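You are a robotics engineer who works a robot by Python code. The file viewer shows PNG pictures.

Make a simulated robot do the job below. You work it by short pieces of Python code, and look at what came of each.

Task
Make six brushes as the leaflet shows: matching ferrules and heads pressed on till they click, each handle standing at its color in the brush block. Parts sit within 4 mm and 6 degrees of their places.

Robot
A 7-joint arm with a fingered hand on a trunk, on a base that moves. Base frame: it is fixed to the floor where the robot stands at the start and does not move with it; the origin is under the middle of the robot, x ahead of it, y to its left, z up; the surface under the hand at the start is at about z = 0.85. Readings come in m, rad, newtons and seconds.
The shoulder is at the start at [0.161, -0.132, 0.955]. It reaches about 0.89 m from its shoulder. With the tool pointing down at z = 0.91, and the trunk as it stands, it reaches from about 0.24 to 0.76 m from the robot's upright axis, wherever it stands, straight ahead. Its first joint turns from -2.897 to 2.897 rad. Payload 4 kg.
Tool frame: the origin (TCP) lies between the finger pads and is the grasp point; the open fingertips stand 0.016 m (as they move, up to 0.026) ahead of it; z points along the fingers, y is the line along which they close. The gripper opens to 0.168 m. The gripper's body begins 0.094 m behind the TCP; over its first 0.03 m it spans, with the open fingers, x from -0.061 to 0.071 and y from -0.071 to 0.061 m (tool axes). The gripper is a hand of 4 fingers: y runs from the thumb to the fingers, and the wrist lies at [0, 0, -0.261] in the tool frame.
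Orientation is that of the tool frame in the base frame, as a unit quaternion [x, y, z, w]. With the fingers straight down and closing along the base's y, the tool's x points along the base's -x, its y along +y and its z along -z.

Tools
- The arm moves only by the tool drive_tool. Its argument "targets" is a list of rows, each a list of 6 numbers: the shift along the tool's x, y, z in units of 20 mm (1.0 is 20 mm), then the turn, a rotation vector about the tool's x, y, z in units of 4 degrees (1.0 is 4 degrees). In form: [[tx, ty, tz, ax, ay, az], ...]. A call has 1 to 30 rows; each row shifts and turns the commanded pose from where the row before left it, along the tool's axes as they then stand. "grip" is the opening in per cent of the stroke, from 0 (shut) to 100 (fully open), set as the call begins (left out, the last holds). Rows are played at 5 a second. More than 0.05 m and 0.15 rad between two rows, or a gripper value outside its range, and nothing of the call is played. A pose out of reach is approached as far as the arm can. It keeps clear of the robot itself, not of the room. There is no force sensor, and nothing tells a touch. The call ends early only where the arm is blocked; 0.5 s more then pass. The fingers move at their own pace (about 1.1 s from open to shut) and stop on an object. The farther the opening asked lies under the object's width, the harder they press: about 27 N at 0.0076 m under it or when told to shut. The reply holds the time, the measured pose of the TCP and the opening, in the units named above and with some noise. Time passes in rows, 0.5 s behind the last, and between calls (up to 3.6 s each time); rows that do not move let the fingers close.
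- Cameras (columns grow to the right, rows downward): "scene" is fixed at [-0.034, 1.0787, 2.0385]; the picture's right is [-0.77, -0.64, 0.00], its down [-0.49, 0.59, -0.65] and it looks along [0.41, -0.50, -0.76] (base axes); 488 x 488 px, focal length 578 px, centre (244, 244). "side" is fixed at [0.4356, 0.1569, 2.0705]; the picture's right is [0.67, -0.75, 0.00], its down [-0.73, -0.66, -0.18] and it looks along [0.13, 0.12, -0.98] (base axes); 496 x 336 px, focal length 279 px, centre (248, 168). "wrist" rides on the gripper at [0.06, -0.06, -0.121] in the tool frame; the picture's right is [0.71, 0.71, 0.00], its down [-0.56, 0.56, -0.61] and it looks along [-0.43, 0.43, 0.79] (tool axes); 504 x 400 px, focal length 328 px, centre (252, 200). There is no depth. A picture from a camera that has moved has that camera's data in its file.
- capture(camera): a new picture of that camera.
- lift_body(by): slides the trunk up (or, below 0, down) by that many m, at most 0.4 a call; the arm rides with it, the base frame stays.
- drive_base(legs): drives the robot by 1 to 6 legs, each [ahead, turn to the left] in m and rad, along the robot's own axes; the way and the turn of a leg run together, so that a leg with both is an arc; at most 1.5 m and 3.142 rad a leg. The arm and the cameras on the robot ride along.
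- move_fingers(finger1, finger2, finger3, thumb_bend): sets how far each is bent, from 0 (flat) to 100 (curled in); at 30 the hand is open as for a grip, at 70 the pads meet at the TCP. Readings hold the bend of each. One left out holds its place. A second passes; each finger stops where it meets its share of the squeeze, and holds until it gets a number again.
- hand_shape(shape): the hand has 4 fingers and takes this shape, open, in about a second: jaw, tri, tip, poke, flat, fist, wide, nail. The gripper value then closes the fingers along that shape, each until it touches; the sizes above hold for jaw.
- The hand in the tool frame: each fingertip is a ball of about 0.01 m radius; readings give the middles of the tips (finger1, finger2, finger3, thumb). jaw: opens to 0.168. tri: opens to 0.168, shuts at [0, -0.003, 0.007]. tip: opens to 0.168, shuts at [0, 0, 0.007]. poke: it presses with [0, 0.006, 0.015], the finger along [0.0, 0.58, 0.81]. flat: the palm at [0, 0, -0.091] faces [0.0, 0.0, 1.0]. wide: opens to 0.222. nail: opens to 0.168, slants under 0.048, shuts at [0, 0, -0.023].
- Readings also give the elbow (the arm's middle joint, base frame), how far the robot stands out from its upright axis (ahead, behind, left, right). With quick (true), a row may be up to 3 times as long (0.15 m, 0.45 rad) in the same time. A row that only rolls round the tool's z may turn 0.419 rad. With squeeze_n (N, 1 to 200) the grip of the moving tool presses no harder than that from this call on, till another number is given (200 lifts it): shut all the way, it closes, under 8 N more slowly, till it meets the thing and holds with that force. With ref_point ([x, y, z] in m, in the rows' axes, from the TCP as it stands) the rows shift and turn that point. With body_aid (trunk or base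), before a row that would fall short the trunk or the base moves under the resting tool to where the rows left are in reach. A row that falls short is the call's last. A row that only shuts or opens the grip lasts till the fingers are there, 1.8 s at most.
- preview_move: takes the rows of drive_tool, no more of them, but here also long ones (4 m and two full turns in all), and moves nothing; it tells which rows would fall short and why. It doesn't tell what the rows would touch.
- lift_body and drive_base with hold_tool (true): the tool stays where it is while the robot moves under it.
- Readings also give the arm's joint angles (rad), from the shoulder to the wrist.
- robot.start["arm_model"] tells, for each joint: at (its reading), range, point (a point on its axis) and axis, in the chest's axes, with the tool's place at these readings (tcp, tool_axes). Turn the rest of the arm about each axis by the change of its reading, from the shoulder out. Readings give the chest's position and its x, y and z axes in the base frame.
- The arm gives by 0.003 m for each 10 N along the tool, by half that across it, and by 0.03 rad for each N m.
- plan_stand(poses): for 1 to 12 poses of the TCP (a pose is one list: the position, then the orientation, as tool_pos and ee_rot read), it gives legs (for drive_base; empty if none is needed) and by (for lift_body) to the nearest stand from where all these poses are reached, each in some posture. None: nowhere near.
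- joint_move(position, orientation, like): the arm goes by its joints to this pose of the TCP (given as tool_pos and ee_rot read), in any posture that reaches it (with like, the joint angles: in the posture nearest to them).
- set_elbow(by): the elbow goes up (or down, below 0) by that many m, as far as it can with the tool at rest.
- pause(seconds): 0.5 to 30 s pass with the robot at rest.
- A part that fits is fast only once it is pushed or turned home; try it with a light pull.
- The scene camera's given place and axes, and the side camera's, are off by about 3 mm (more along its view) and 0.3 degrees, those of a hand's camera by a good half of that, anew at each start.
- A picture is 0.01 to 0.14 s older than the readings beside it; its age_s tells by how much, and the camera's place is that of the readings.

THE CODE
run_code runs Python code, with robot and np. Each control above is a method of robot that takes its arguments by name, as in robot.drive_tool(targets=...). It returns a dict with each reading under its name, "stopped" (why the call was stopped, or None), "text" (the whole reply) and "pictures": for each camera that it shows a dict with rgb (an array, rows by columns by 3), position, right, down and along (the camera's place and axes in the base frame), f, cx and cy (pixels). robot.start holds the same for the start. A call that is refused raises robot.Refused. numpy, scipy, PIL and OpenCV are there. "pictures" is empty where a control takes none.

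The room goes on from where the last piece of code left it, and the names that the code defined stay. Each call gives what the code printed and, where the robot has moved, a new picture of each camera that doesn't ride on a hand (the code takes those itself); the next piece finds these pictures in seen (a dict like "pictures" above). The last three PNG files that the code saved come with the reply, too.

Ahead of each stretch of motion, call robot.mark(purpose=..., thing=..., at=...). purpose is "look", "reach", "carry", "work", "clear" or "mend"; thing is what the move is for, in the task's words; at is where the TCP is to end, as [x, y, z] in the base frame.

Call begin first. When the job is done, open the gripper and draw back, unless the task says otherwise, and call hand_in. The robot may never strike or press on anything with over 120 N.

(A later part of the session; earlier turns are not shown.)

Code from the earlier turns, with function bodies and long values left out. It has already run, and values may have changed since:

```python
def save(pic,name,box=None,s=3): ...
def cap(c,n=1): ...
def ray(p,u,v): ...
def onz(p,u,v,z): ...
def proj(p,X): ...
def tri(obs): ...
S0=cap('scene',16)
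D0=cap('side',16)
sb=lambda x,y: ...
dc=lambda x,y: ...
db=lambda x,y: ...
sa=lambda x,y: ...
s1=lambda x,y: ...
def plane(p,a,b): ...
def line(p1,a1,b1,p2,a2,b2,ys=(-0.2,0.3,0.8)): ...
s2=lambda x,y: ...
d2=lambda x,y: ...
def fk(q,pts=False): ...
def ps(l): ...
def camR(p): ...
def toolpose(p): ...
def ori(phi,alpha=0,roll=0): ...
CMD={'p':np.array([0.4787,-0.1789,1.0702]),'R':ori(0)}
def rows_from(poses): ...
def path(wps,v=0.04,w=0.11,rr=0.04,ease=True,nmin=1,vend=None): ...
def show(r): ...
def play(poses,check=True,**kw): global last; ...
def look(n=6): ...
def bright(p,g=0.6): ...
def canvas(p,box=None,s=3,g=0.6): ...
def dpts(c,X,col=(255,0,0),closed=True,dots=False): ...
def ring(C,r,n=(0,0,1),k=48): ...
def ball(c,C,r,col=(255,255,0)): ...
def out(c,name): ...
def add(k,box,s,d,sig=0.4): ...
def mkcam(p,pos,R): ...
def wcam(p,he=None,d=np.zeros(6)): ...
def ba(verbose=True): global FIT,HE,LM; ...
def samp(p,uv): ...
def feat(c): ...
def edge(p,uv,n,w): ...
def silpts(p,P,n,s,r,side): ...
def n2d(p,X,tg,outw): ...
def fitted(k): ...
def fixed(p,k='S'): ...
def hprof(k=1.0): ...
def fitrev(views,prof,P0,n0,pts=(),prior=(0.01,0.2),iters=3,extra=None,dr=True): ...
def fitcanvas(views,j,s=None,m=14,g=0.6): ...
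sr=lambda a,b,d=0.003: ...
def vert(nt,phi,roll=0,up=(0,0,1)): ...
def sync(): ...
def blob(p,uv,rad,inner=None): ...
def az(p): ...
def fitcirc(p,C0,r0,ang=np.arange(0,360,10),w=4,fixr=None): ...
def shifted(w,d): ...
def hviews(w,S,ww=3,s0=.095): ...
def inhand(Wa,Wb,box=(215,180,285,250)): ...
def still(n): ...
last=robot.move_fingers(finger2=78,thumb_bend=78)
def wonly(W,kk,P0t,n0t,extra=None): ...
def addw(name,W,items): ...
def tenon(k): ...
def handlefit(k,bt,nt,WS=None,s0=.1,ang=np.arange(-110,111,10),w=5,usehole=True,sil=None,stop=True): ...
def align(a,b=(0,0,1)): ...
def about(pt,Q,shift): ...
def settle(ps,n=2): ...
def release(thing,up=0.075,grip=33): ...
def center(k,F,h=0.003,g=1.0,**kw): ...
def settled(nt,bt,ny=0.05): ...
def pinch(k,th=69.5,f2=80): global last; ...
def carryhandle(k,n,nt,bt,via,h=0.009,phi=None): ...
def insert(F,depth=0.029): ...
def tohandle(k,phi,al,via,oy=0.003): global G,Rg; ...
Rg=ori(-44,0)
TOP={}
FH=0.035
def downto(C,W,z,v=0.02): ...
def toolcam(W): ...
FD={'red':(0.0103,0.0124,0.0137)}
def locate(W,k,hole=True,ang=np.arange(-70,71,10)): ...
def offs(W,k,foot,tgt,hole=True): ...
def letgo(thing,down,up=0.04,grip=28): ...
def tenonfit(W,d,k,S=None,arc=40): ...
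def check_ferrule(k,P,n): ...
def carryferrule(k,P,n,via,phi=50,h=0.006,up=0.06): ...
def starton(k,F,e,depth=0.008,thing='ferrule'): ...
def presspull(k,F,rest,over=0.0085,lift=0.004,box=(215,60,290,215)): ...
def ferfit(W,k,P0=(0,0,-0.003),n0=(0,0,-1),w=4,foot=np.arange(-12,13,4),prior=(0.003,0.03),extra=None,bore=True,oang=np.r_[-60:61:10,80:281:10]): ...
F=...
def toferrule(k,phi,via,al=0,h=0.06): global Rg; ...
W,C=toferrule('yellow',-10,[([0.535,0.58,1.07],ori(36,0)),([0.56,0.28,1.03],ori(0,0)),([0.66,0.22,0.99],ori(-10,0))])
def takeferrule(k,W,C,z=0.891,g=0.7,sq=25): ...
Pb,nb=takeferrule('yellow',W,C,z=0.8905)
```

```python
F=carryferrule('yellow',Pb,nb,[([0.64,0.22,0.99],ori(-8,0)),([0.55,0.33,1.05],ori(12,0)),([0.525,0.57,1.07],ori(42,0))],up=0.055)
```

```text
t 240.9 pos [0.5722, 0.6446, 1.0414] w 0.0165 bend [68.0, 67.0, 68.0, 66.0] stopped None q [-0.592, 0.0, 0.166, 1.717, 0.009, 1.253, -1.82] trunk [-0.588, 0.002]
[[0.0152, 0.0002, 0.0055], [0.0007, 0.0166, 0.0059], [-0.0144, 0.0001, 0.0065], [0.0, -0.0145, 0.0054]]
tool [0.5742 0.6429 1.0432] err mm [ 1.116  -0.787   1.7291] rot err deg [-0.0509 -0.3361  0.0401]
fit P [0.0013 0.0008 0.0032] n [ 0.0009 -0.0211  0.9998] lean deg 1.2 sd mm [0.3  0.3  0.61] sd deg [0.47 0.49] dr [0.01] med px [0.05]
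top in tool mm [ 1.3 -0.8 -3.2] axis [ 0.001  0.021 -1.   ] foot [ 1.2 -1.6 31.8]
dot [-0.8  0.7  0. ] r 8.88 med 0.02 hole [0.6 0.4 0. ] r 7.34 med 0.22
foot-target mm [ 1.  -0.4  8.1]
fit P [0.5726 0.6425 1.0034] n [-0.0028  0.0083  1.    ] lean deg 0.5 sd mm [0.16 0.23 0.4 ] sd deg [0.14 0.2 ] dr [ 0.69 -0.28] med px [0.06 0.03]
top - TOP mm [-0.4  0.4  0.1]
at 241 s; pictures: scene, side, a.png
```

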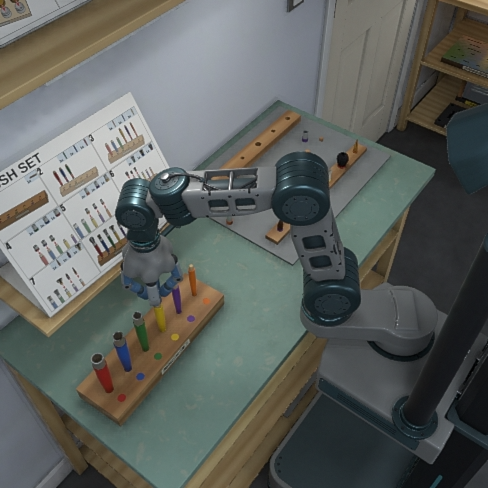

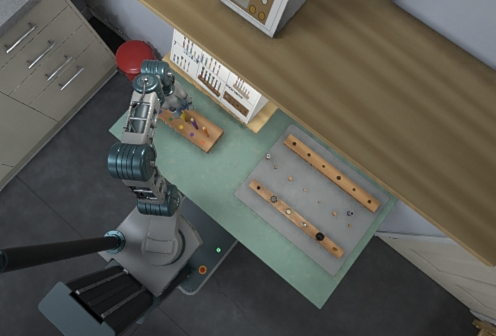

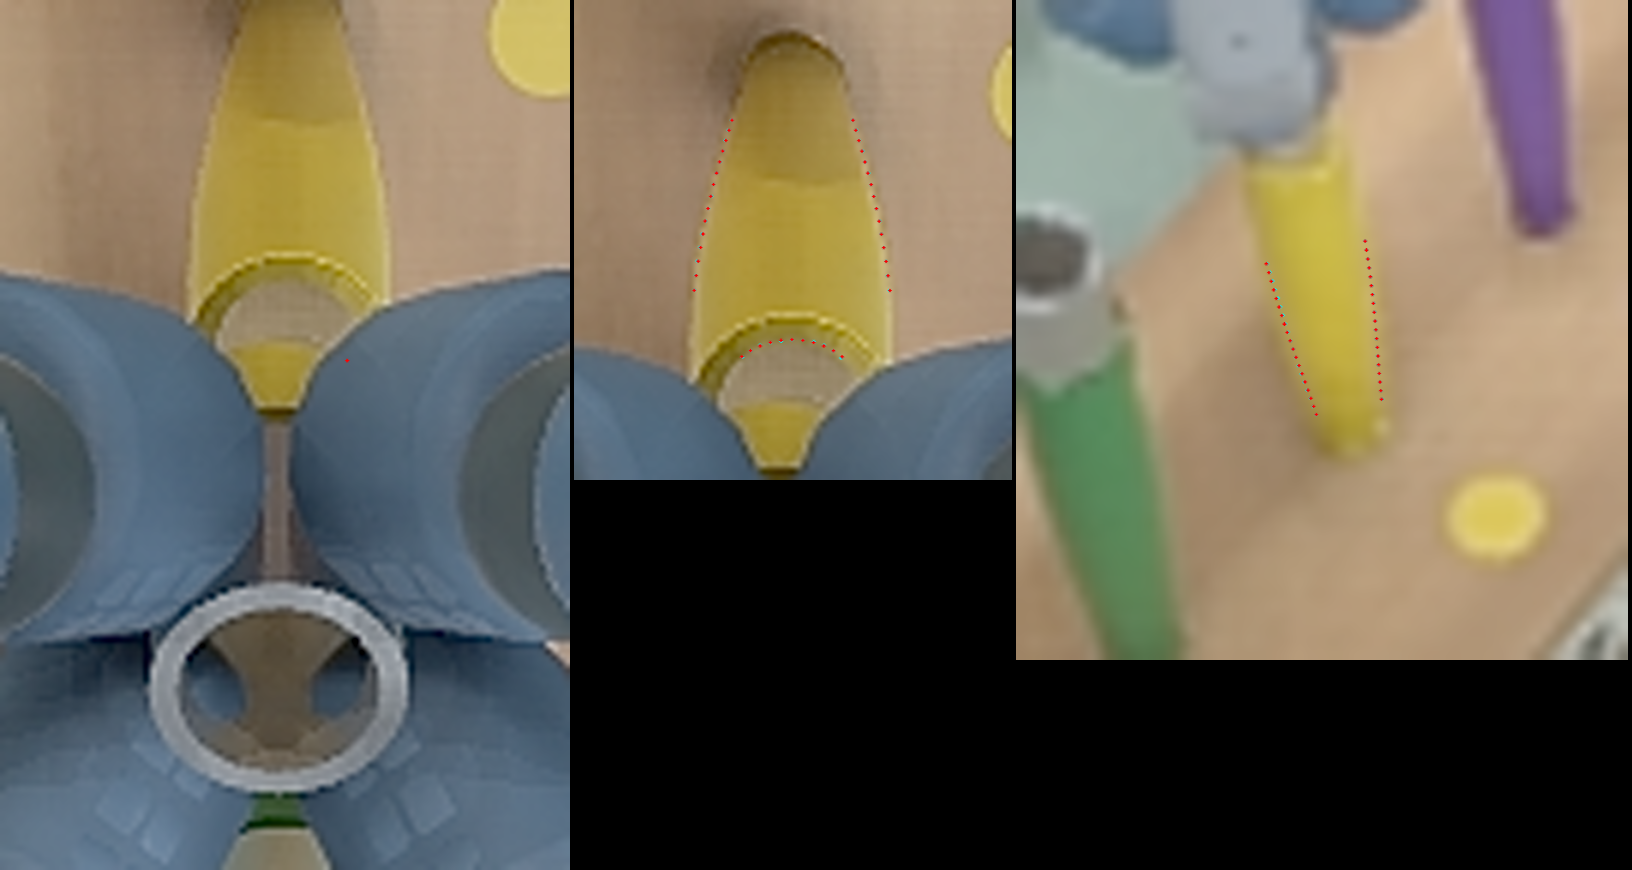

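```python
W52=starton('yellow',F,np.array([0.0014,-0.0002,0.0077]))
```

```text
t 242.6 pos [0.5734, 0.6445, 1.0259] w 0.0167 bend [68.0, 67.0, 68.0, 66.0] stopped None q [-0.623, 0.044, 0.18, 1.758, 0.007, 1.201, -1.829] trunk [-0.588, 0.002]
tool [0.5724 0.6438 1.0265] err mm [ 0.7359 -0.0921  0.7819] rot err deg [ 0.0379 -0.1625 -0.0186]
in-hand shift px [-0.4  -0.17]
dot [0.  0.8 0. ] r 8.89 med 0.04
foot-target mm [-0.   0.6 -8.5]
at 243 s; pictures: scene, side, a.png
```

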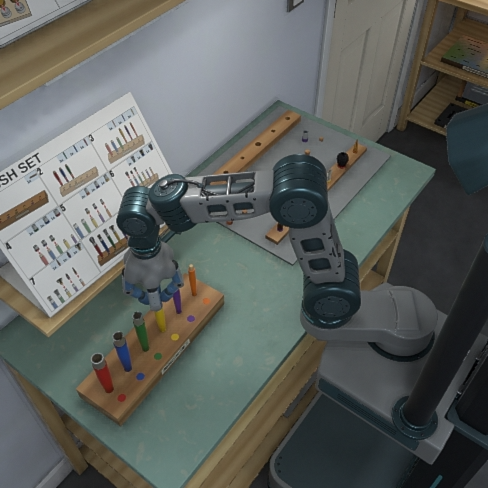

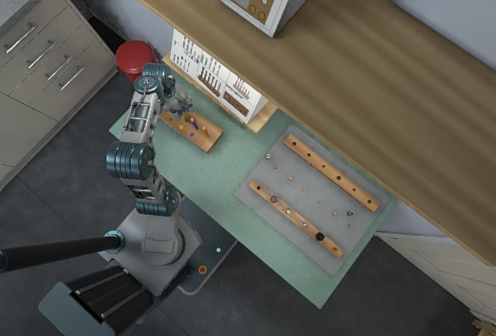

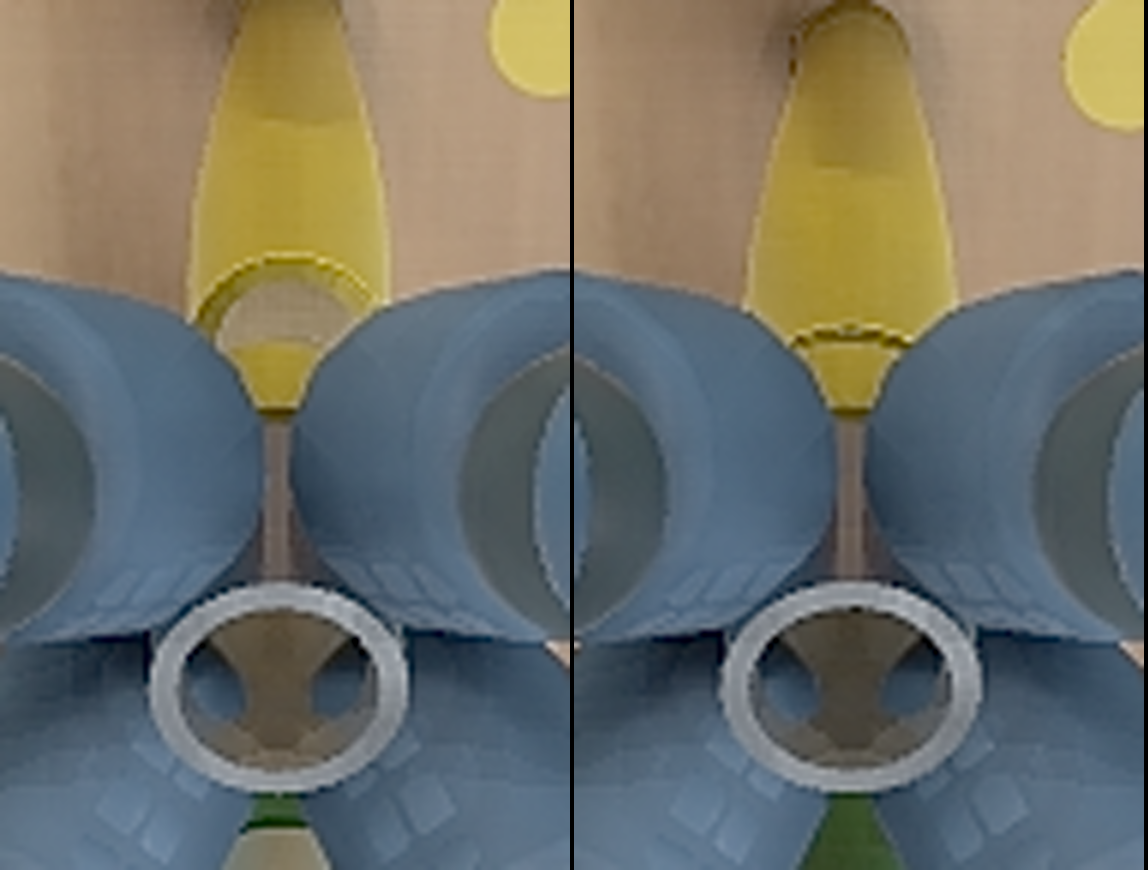

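```python
Wp,Wl=presspull('yellow',F,0.0054)
```

```text
t 244.2 pos [0.5711, 0.6439, 1.0194] w 0.0182 bend [68.0, 68.0, 68.0, 66.0] stopped None q [-0.621, 0.04, 0.183, 1.78, 0.005, 1.169, -1.826] trunk [-0.588, 0.002]
[[0.0152, 0.0002, 0.0055], [-0.0002, 0.0146, 0.0053], [-0.0152, -0.0009, 0.0048], [0.0, -0.0145, 0.0054]]
tool [0.5713 0.645  1.0203] err mm [-0.3772  1.0857  8.4809] rot err deg [ 0.2646 -0.4884 -0.0186]
in-hand shift px [-0.75  1.06]
t 245.1 pos [0.5715, 0.6446, 1.0239] w 0.0184 bend [68.0, 68.0, 68.0, 66.0] stopped None q [-0.62, 0.038, 0.178, 1.765, 0.005, 1.194, -1.826] trunk [-0.588, 0.002]
[[0.0152, 0.0002, 0.0055], [-0.0002, 0.0146, 0.0053], [-0.0152, -0.0009, 0.0048], [0.0, -0.0145, 0.0054]]
tool [0.5724 0.6433 1.0248] err mm [ 0.6654 -0.5781  0.4786] rot err deg [ 0.0454 -0.2811 -0.0044]
in-hand shift px [-0.23 -0.06]
at 245 s; pictures: scene, side, a.png
```

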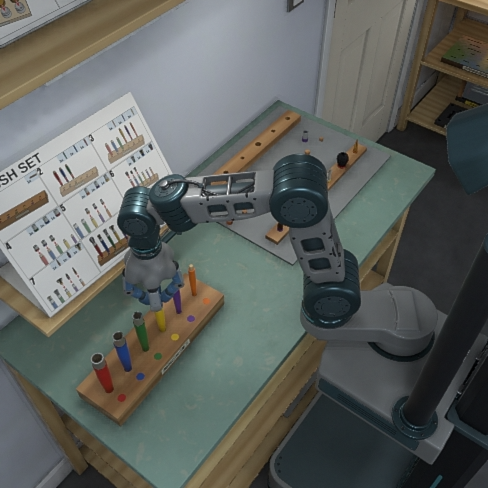

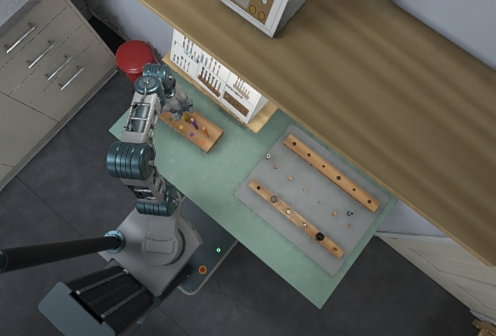

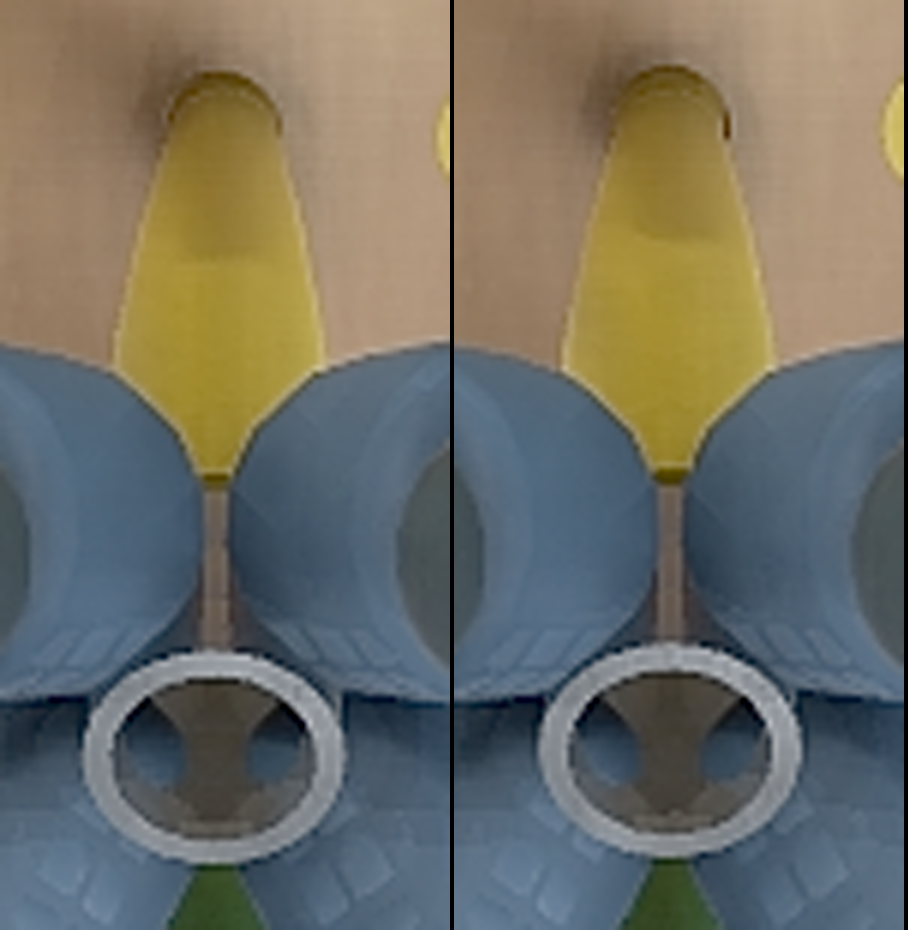

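```python
letgo('yellow ferrule',0.004,grip=25)
W,C=toferrule('purple',-39,[([0.535,0.52,1.07],ori(34,2)),([0.575,0.22,1.03],ori(-8,9))],al=15,h=0.055)
```

```text
t 245.7 pos [0.5723, 0.6448, 1.0205] w 0.0184 bend [68.0, 68.0, 68.0, 66.0] stopped None q [-0.618, 0.037, 0.183, 1.772, 0.005, 1.182, -1.826] trunk [-0.588, 0.002]
t 248.2 pos [0.5729, 0.6458, 1.0611] w 0.0426 bend [60.0, 60.0, 60.0, 60.0] stopped None q [-0.613, 0.026, 0.15, 1.672, 0.012, 1.314, -1.827] trunk [-0.588, 0.002]
t 253.7 pos [0.7382, -0.1513, 0.9473] w 0.0426 bend [60.0, 60.0, 60.0, 60.0] stopped None q [0.604, 0.171, 1.038, 0.684, -0.045, 1.157, -1.581] trunk [-0.588, 0.002]
tool [ 0.7397 -0.1531  0.9474] err mm [ 3.4761 -0.7877 -1.3169] rot err deg [ 0.1234 -0.2515  0.2334]
foot [ 0.7384 -0.1535  0.8587] 9.84 0.06
outer [ 0.7378 -0.1535  0.8937] 8.11 0.08
at 254 s; pictures: scene, side, a.png
```

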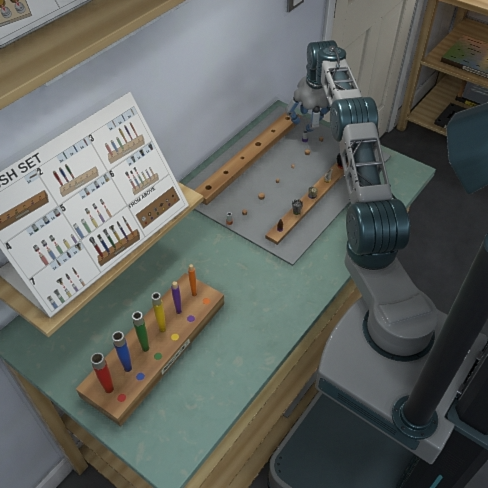

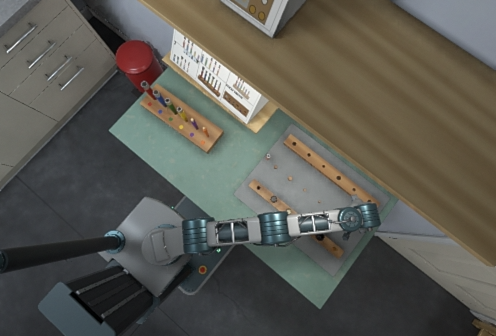

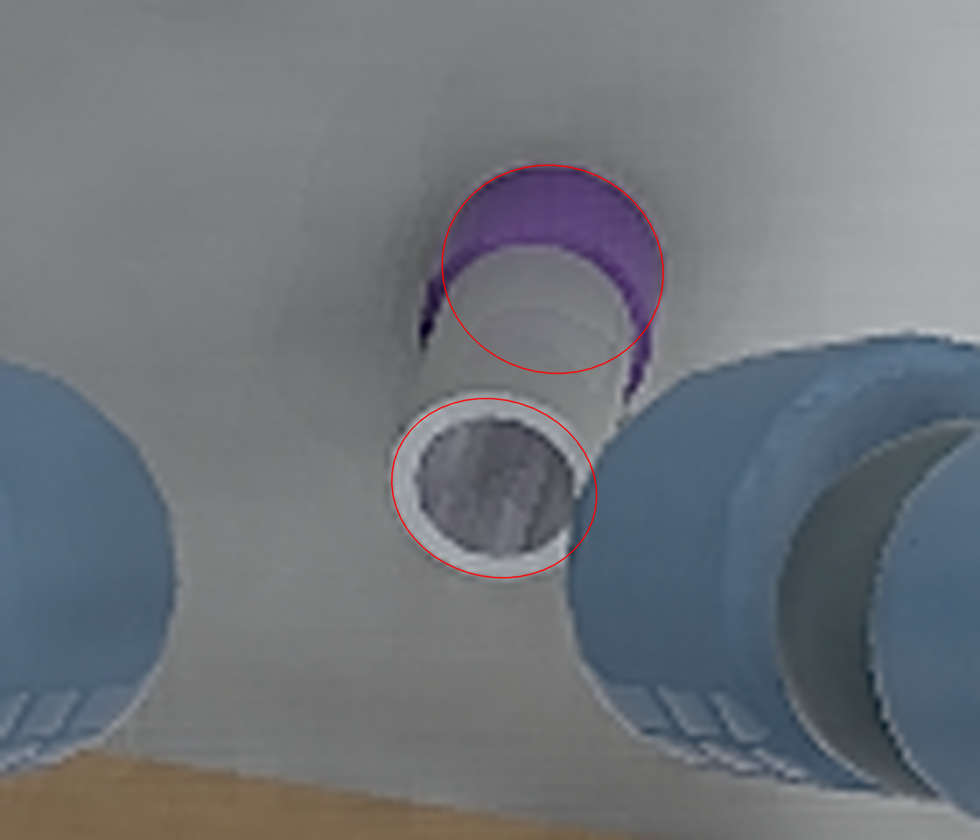

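```python
k='purple';p=CMD['p']+[-0.0023,0.0005,0];p[2]=0.889
play(settle(path([(p+[0,0,0.03],None),(p,None)],v=0.02,rr=0.01),1));Wa=look()
na=Wa['R'].T@[0,0,1];Pa,na,c1=ferfit(Wa,k,Wa['R'].T@(C-Wa['t']),na,w=4,foot=np.arange(-70,71,10),prior=(0.003,0.01));print('axis at tips',Pa+na*(0.0055-Pa[2])/na[2]);out(c1,'a.png')
```

```text
t 255.1 pos [0.7345, -0.1513, 0.8898] w 0.0426 bend [60.0, 60.0, 60.0, 60.0] stopped None q [0.574, 0.211, 1.073, 0.82, -0.038, 0.984, -1.602] trunk [-0.588, 0.002]
tool [ 0.7349 -0.1511  0.8909] err mm [0.9309 0.8043 1.9426] rot err deg [ 0.1605 -0.2862  0.1943]
fit P [-0.0039 -0.0021 -0.0015] n [-0.2553 -0.0006  0.9669] lean deg 14.8 sd mm [0.47 0.45 0.89] sd deg [0.32 0.26] dr [0.18] med px [0.06]
top in tool mm [-3.9  2.1  1.5] axis [-0.255  0.001 -0.967] foot [ 5.   2.1 35.3]
axis at tips [-0.0029  0.0021  0.0055]
at 255 s; pictures: scene, side, a.png
```

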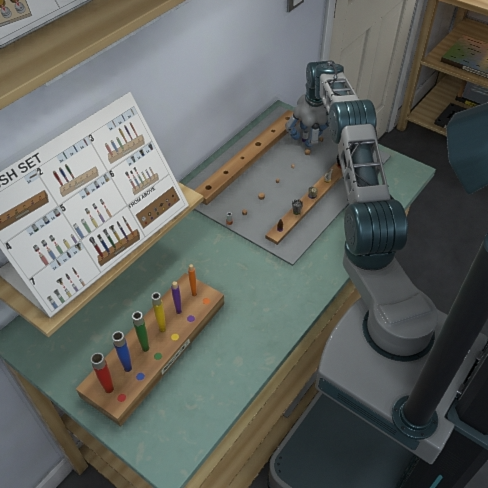

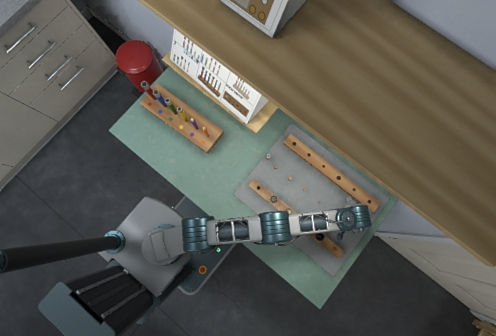

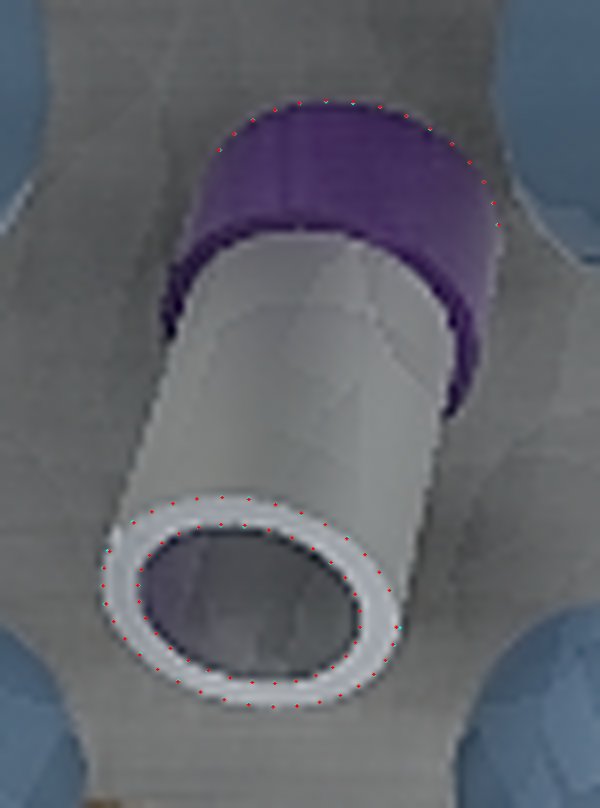

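```python
w=wcam(Wa)
for zt in(0.8937,0.891):
    C0=onz(w,*proj(toolcam(Wa),Pa),zt);C1,r1=fitcirc(w,C0,0.0064,w=2);C2,r2=fitcirc(w,C0,0.0084,w=1.5);C3,r3=fitcirc(w,C0-[0,0,FH],0.0098,np.arange(-70,71,10),w=3)
    print(C1,r1,C2,r2,C3,r3,Wa['R'].T@(C2-Wa['t']))
```

```text
[ 0.736  -0.1517  0.8937] 0.006327723388181534 [ 0.736  -0.1517  0.8937] 0.008386262595772572 [ 0.7371 -0.1518  0.8587] 0.009772159900289318 [-0.0019  0.0002 -0.0023]
[ 0.739 -0.152  0.891] 0.006502621901879774 [ 0.739  -0.1519  0.891 ] 0.008618088231076081 [ 0.7393 -0.152   0.856 ] 0.009951246750940682 [-0.0036  0.0019  0.0009]
at 255 s; pictures: none, as the robot has not moved
```

```python
FH=0.0342
play(still(3),grip=round((2*FD[k][1]-0.008)/0.168*100,1),squeeze_n=25);print(last['fingertips'])
Wb=look()
robot.mark(purpose='carry',thing='purple ferrule',at=(TOP[k]+[0,0,0.018]).tolist())
play(path([(CMD['p']+[-0.006,0.005,0.035],None)],v=0.02));print(last['fingertips'])
Wc=look();S=cap('scene',8)
u=proj(fixed(S),Wc['t']);out([canvas(Wb,(205,105,300,225),6),canvas(Wc,(205,105,300,225),6),canvas(S,(u[0]-15,u[1]-15,u[0]+15,u[1]+20),18)],'a.png')
```

```text
t 256.7 pos [0.7347, -0.1515, 0.8896] w 0.0188 bend [68.0, 69.0, 68.0, 66.0] stopped None q [0.576, 0.211, 1.073, 0.82, -0.038, 0.984, -1.602] trunk [-0.588, 0.002]
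[[0.0147, 0.0005, 0.005], [-0.0001, 0.0141, 0.0052], [-0.014, 0.0003, 0.0052], [0.0001, -0.0146, 0.0051]]
tool [ 0.7351 -0.1512  0.8907] err mm [1.1318 0.7038 1.7435] rot err deg [ 0.1481 -0.2856  0.2057]
t 258.2 pos [0.7297, -0.1474, 0.9248] w 0.0188 bend [68.0, 69.0, 68.0, 66.0] stopped None q [0.565, 0.225, 0.981, 0.869, -0.044, 1.028, -1.6] trunk [-0.588, 0.002]
[[0.0147, 0.0005, 0.005], [-0.0001, 0.0141, 0.0052], [-0.014, 0.0003, 0.0052], [0.0001, -0.0146, 0.0051]]
tool [ 0.7302 -0.1459  0.9251] err mm [2.222  0.9305 1.1469] rot err deg [ 0.1013 -0.3365  0.2105]
at 258 s; pictures: scene, side, a.png
```

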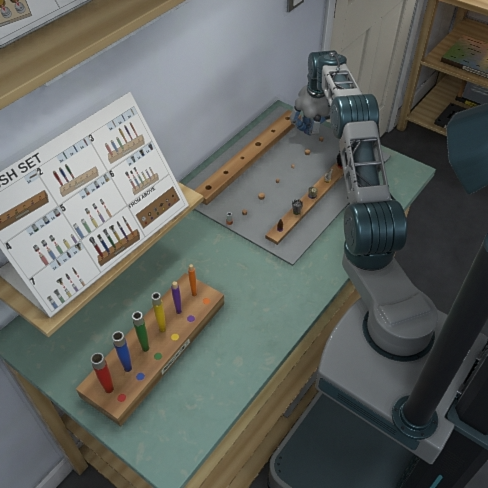

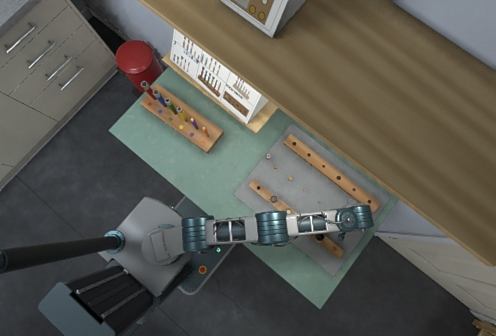

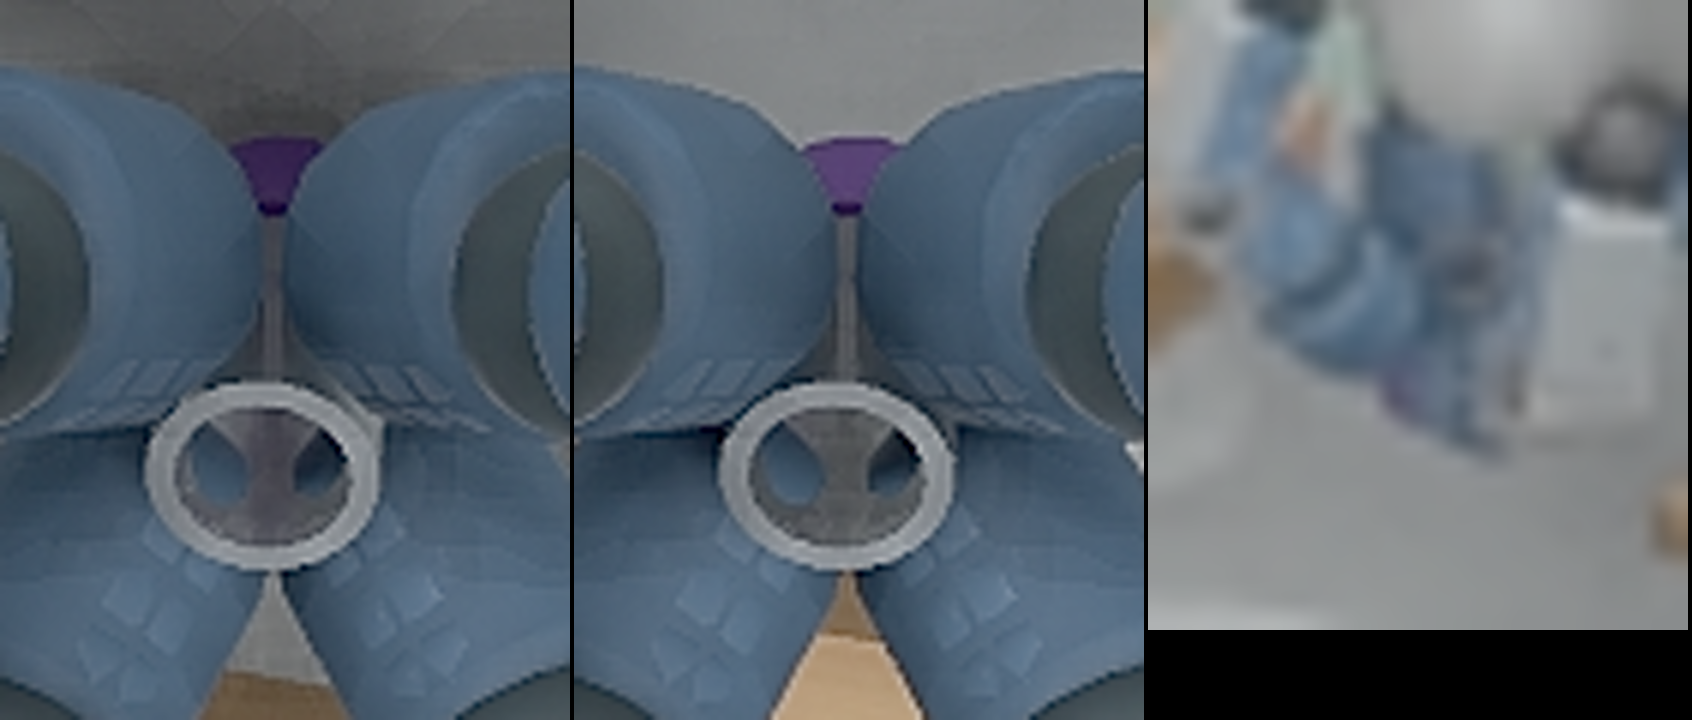

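```python
for foot in ([],np.arange(-28,21,4)):
    Pb,nb,c=ferfit(Wc,k,(0.0003,-0.0005,-0.003),(-0.05,0,-1),w=2.5,foot=foot,prior=(0.003,0.1))
out(c,'a.png')
```

```text
fit P [0.0012 0.0024 0.0043] n [-0.0518  0.017   0.9985] lean deg 3.1 sd mm [0.44 0.43 0.88] sd deg [0.6  0.59] dr [0.01] med px [0.06]
top in tool mm [ 1.2 -2.4 -4.3] axis [-0.052 -0.017 -0.999] foot [ 3.  -1.8 29.8]
fit P [0.0011 0.0024 0.0042] n [-0.0532  0.0218  0.9983] lean deg 3.3 sd mm [0.32 0.31 0.63] sd deg [0.33 0.34] dr [0.02] med px [0.07]
top in tool mm [ 1.1 -2.4 -4.2] axis [-0.053 -0.022 -0.998] foot [ 2.9 -1.6 29.9]
at 258 s; pictures: a.png
```

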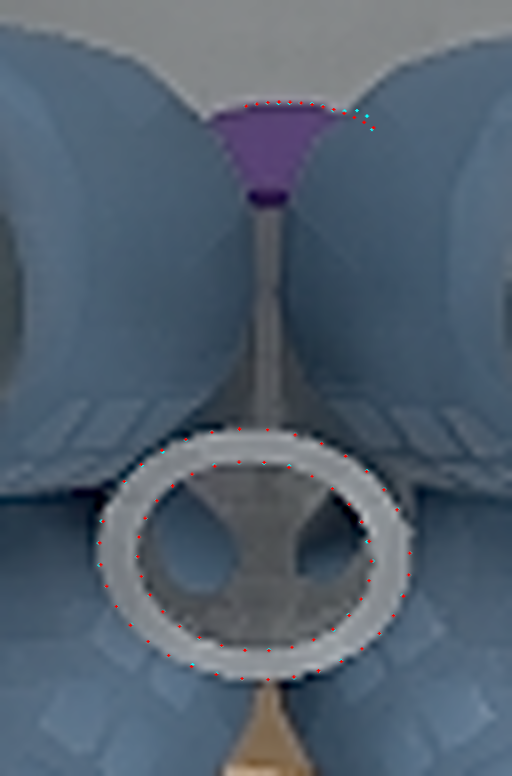

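```python
ZT=[-0.0025]
def check_ferrule(k,P,n):
    W=look();S=cap('scene',8);P2,n2,c=ferfit(W,k,P,n,w=2.5,foot=[],prior=(0.002,0.04),extra=lambda P,n:(P[2]+ZT[0])/0.0004)
    foot=P2-n2*FH;e,d=offs(W,k,foot,TOP[k]);T,nn,cs=tenonfit(W,d,k,S);print('axis in base',W['R']@n2,'foot-fit top',((W['t']+d+W['R']@foot-T)*1e3).round(1))
    w=shifted(wcam(W),d);c0=canvas(w,(205,70,300,215),6);out([c0,c,cs[1]],'a.png')
    return dict(W=W,e=e,foot=foot,P=P2,n=n2,T=T,d=d)
Pb,nb,c=ferfit(Wc,k,Pb,nb,w=2.5,foot=np.arange(-16,17,4),prior=(0.003,0.1),extra=lambda P,n:(P[2]+ZT[0])/0.0003)
F=carryferrule('purple',Pb,nb,[([0.58,0.20,1.03],ori(-8,8)),([0.535,0.50,1.07],ori(38,3))],up=0.012)
```

```text
fit P [0.0004 0.0016 0.0027] n [-0.0586  0.0171  0.9981] lean deg 3.5 sd mm [0.19 0.19 0.38] sd deg [0.34 0.37] dr [0.13] med px [0.08]
top in tool mm [ 0.4 -1.6 -2.7] axis [-0.059 -0.017 -0.998] foot [ 2.4 -1.  31.4]
t 263.6 pos [0.5784, 0.5837, 1.0417] w 0.0188 bend [68.0, 69.0, 68.0, 66.0] stopped None q [-0.525, 0.063, 0.005, 1.915, -0.002, 1.157, -1.936] trunk [-0.588, 0.002]
[[0.0148, -0.0002, 0.0049], [-0.0001, 0.0141, 0.0052], [-0.014, 0.0003, 0.0052], [0.0001, -0.0146, 0.0051]]
tool [0.5805 0.5836 1.0424] err mm [ 2.5624 -0.0971  1.5898] rot err deg [-0.084  -0.2424  0.0024]
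fit P [-0.      0.0017  0.0027] n [-0.0387  0.0238  0.999 ] lean deg 2.6 sd mm [0.22 0.22 0.44] sd deg [0.66 0.63] dr [0.11] med px [0.07]
top in tool mm [-0.  -1.7 -2.7] axis [-0.039 -0.024 -0.999] foot [ 1.3 -0.9 31.5]
dot [-1.8 -0.2  0. ] r 8.92 med 0.03 hole [0.3 0.2 0. ] r 6.69 med 0.05
foot-target mm [1.4 0.6 7.6]
fit P [0.5786 0.5827 1.0033] n [-0.0013  0.0065  1.    ] lean deg 0.4 sd mm [0.15 0.24 0.38] sd deg [0.13 0.21] dr [0.55 0.1 ] med px [0.04 0.03]
top - TOP mm [-0.3  0.3  0. ]
axis in base [-0.0119 -0.0182  0.9998] foot-fit top [1.7 0.2 7.6]
at 264 s; pictures: scene, side, a.png
```

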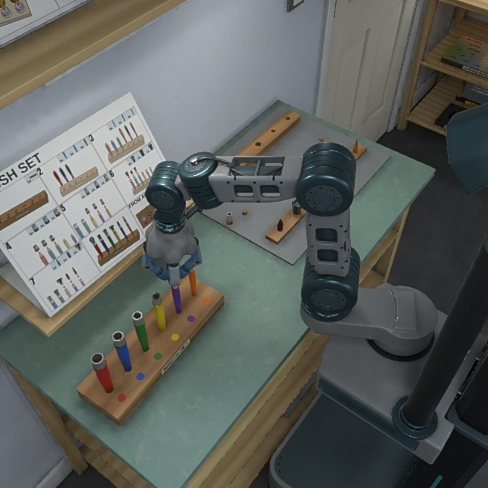

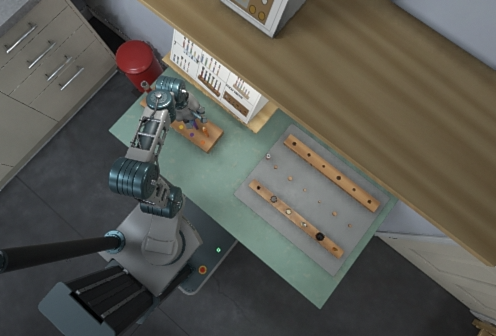

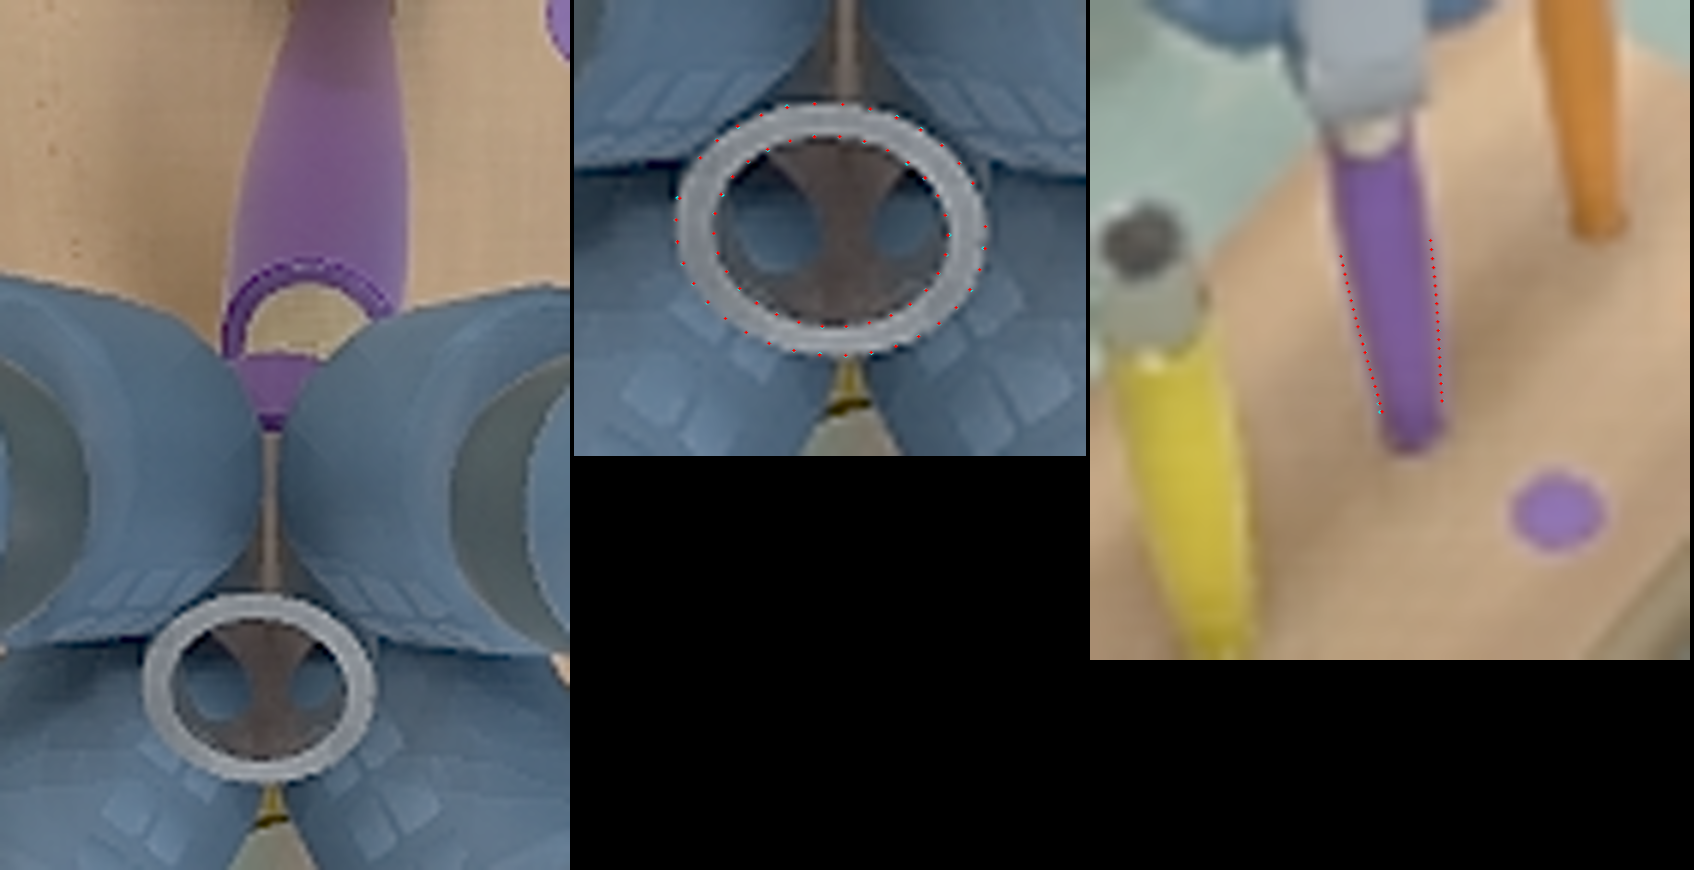

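```python
W53=starton('purple',F,np.array([0.0017,0.0002,0.0073]))
```

```text
t 265.2 pos [0.5776, 0.5828, 1.026] w 0.0188 bend [68.0, 69.0, 68.0, 66.0] stopped None q [-0.55, 0.098, 0.017, 1.957, -0.003, 1.105, -1.946] trunk [-0.588, 0.002]
tool [0.5793 0.584  1.0277] err mm [2.9817 0.475  2.2446] rot err deg [-0.0486 -0.2451  0.058 ]
in-hand shift px [-0.04 -0.02]
dot [-1.7 -1.6  0. ] r 8.94 med 0.04
foot-target mm [ 0.3 -0.4 -7. ]
at 265 s; pictures: scene, side, a.png
```

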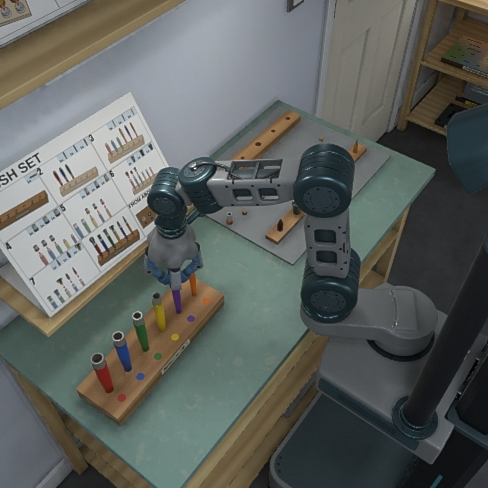

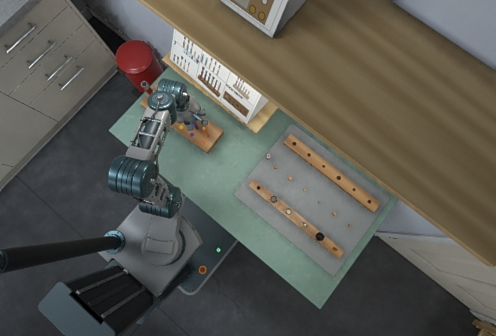

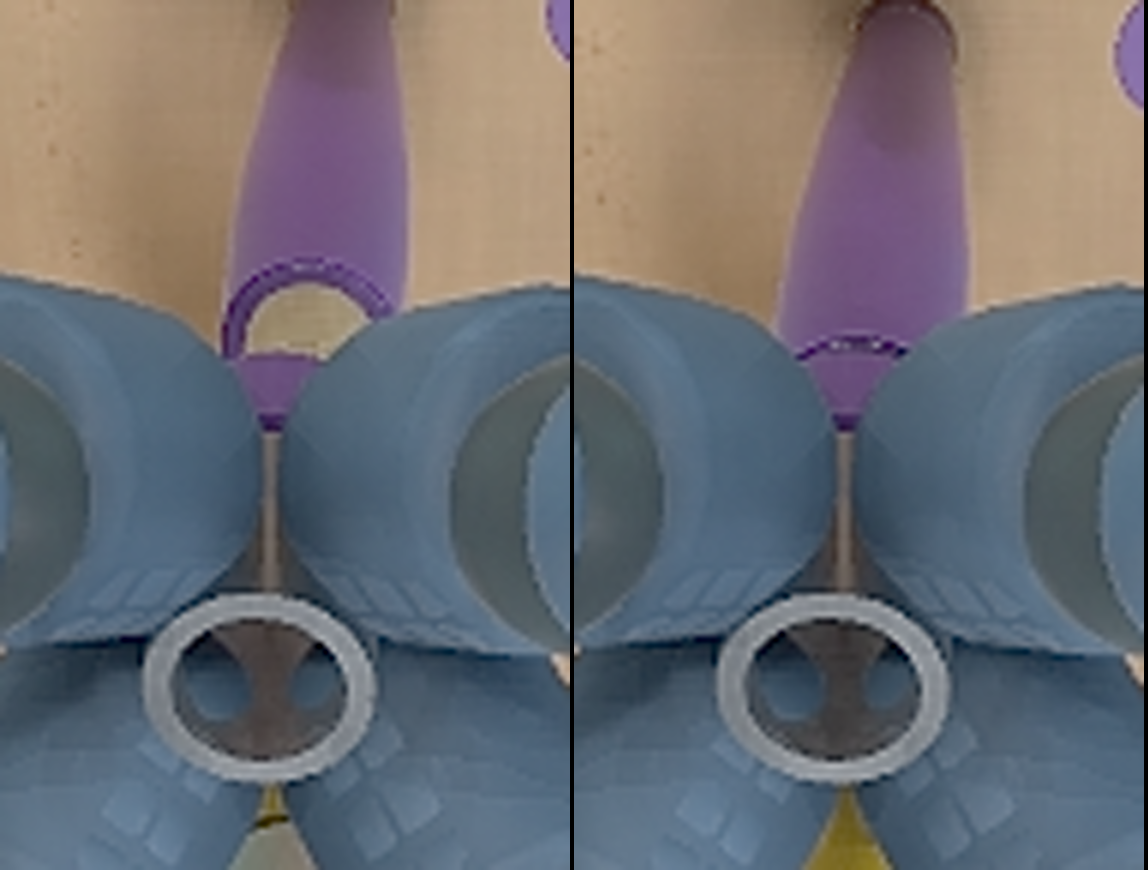

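```python
Wp,Wl=presspull('purple',F,0.0054,box=(220,55,295,210))
```

```text
t 266.5 pos [0.5799, 0.5838, 1.0193] w 0.0187 bend [69.0, 69.0, 68.0, 66.0] stopped None q [-0.548, 0.096, 0.026, 1.977, -0.002, 1.07, -1.946] trunk [-0.588, 0.002]
[[0.0148, -0.0002, 0.0049], [-0.0002, 0.0131, 0.0035], [-0.014, 0.0003, 0.0052], [0.0001, -0.0146, 0.0051]]
tool [0.5791 0.5831 1.0188] err mm [ 2.7827 -0.4858  7.221 ] rot err deg [ 0.0667 -0.5814 -0.0112]
in-hand shift px [-0.92  0.93]
t 267.5 pos [0.5773, 0.5833, 1.0256] w 0.0185 bend [69.0, 69.0, 68.0, 66.0] stopped None q [-0.546, 0.093, 0.019, 1.96, -0.003, 1.098, -1.944] trunk [-0.588, 0.002]
[[0.0148, -0.0002, 0.0049], [-0.0002, 0.0131, 0.0035], [-0.014, 0.0003, 0.0052], [0.0001, -0.0146, 0.0051]]
tool [0.5779 0.5837 1.0256] err mm [1.656  0.1266 1.5304] rot err deg [-0.1213 -0.401  -0.04  ]
in-hand shift px [-0.6  -0.11]
at 267 s; pictures: scene, side, a.png
```

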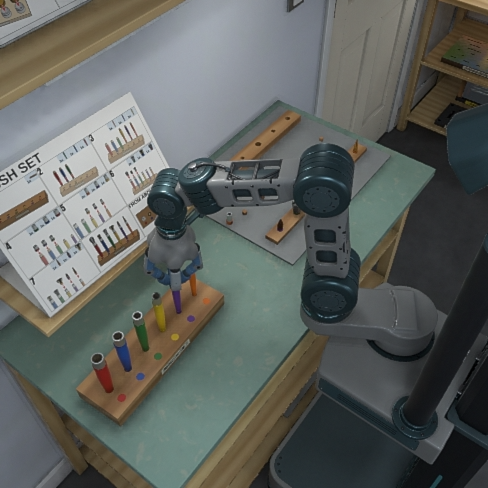

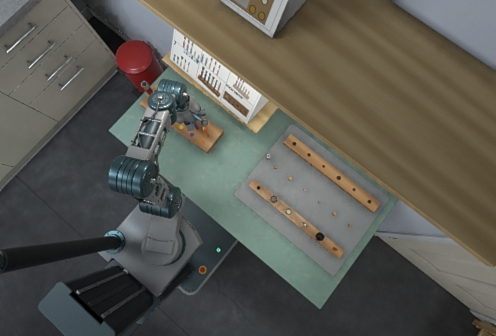

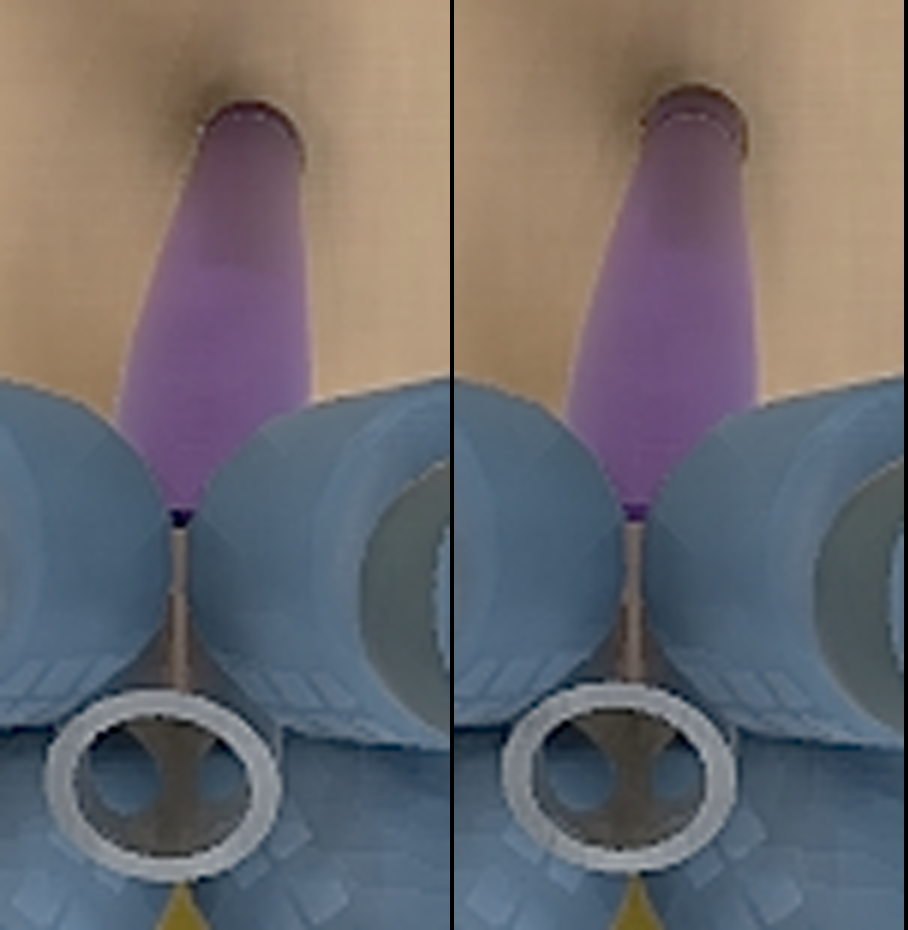

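```python
letgo('purple ferrule',0.004,grip=24)
W,C=toferrule('orange',42,[([0.54,0.46,1.065],ori(46,0)),([0.565,0.30,1.03],ori(43,0)),([0.63,0.262,0.985],ori(42,0))],h=0.052)
```

```text
t 268.1 pos [0.5783, 0.5841, 1.0199] w 0.0185 bend [69.0, 69.0, 68.0, 66.0] stopped None q [-0.546, 0.091, 0.024, 1.969, -0.003, 1.086, -1.944] trunk [-0.588, 0.002]
t 270.6 pos [0.5784, 0.5847, 1.0599] w 0.0412 bend [61.0, 61.0, 61.0, 60.0] stopped None q [-0.539, 0.082, -0.009, 1.869, -0.003, 1.218, -1.939] trunk [-0.588, 0.002]
t 274.1 pos [0.6923, 0.2671, 0.9455] w 0.0412 bend [61.0, 61.0, 61.0, 60.0] stopped None q [0.04, 0.171, 0.365, 1.799, 0.0, 0.974, -2.477] trunk [-0.588, 0.002]
tool [0.6917 0.2674 0.9468] err mm [0.2925 0.0945 1.0759] rot err deg [ 0.0376 -0.2544  0.3117]
foot [0.6924 0.2657 0.8595] 8.8 0.05
outer [0.6923 0.2657 0.8937] 7.45 0.06
at 274 s; pictures: scene, side, a.png
```

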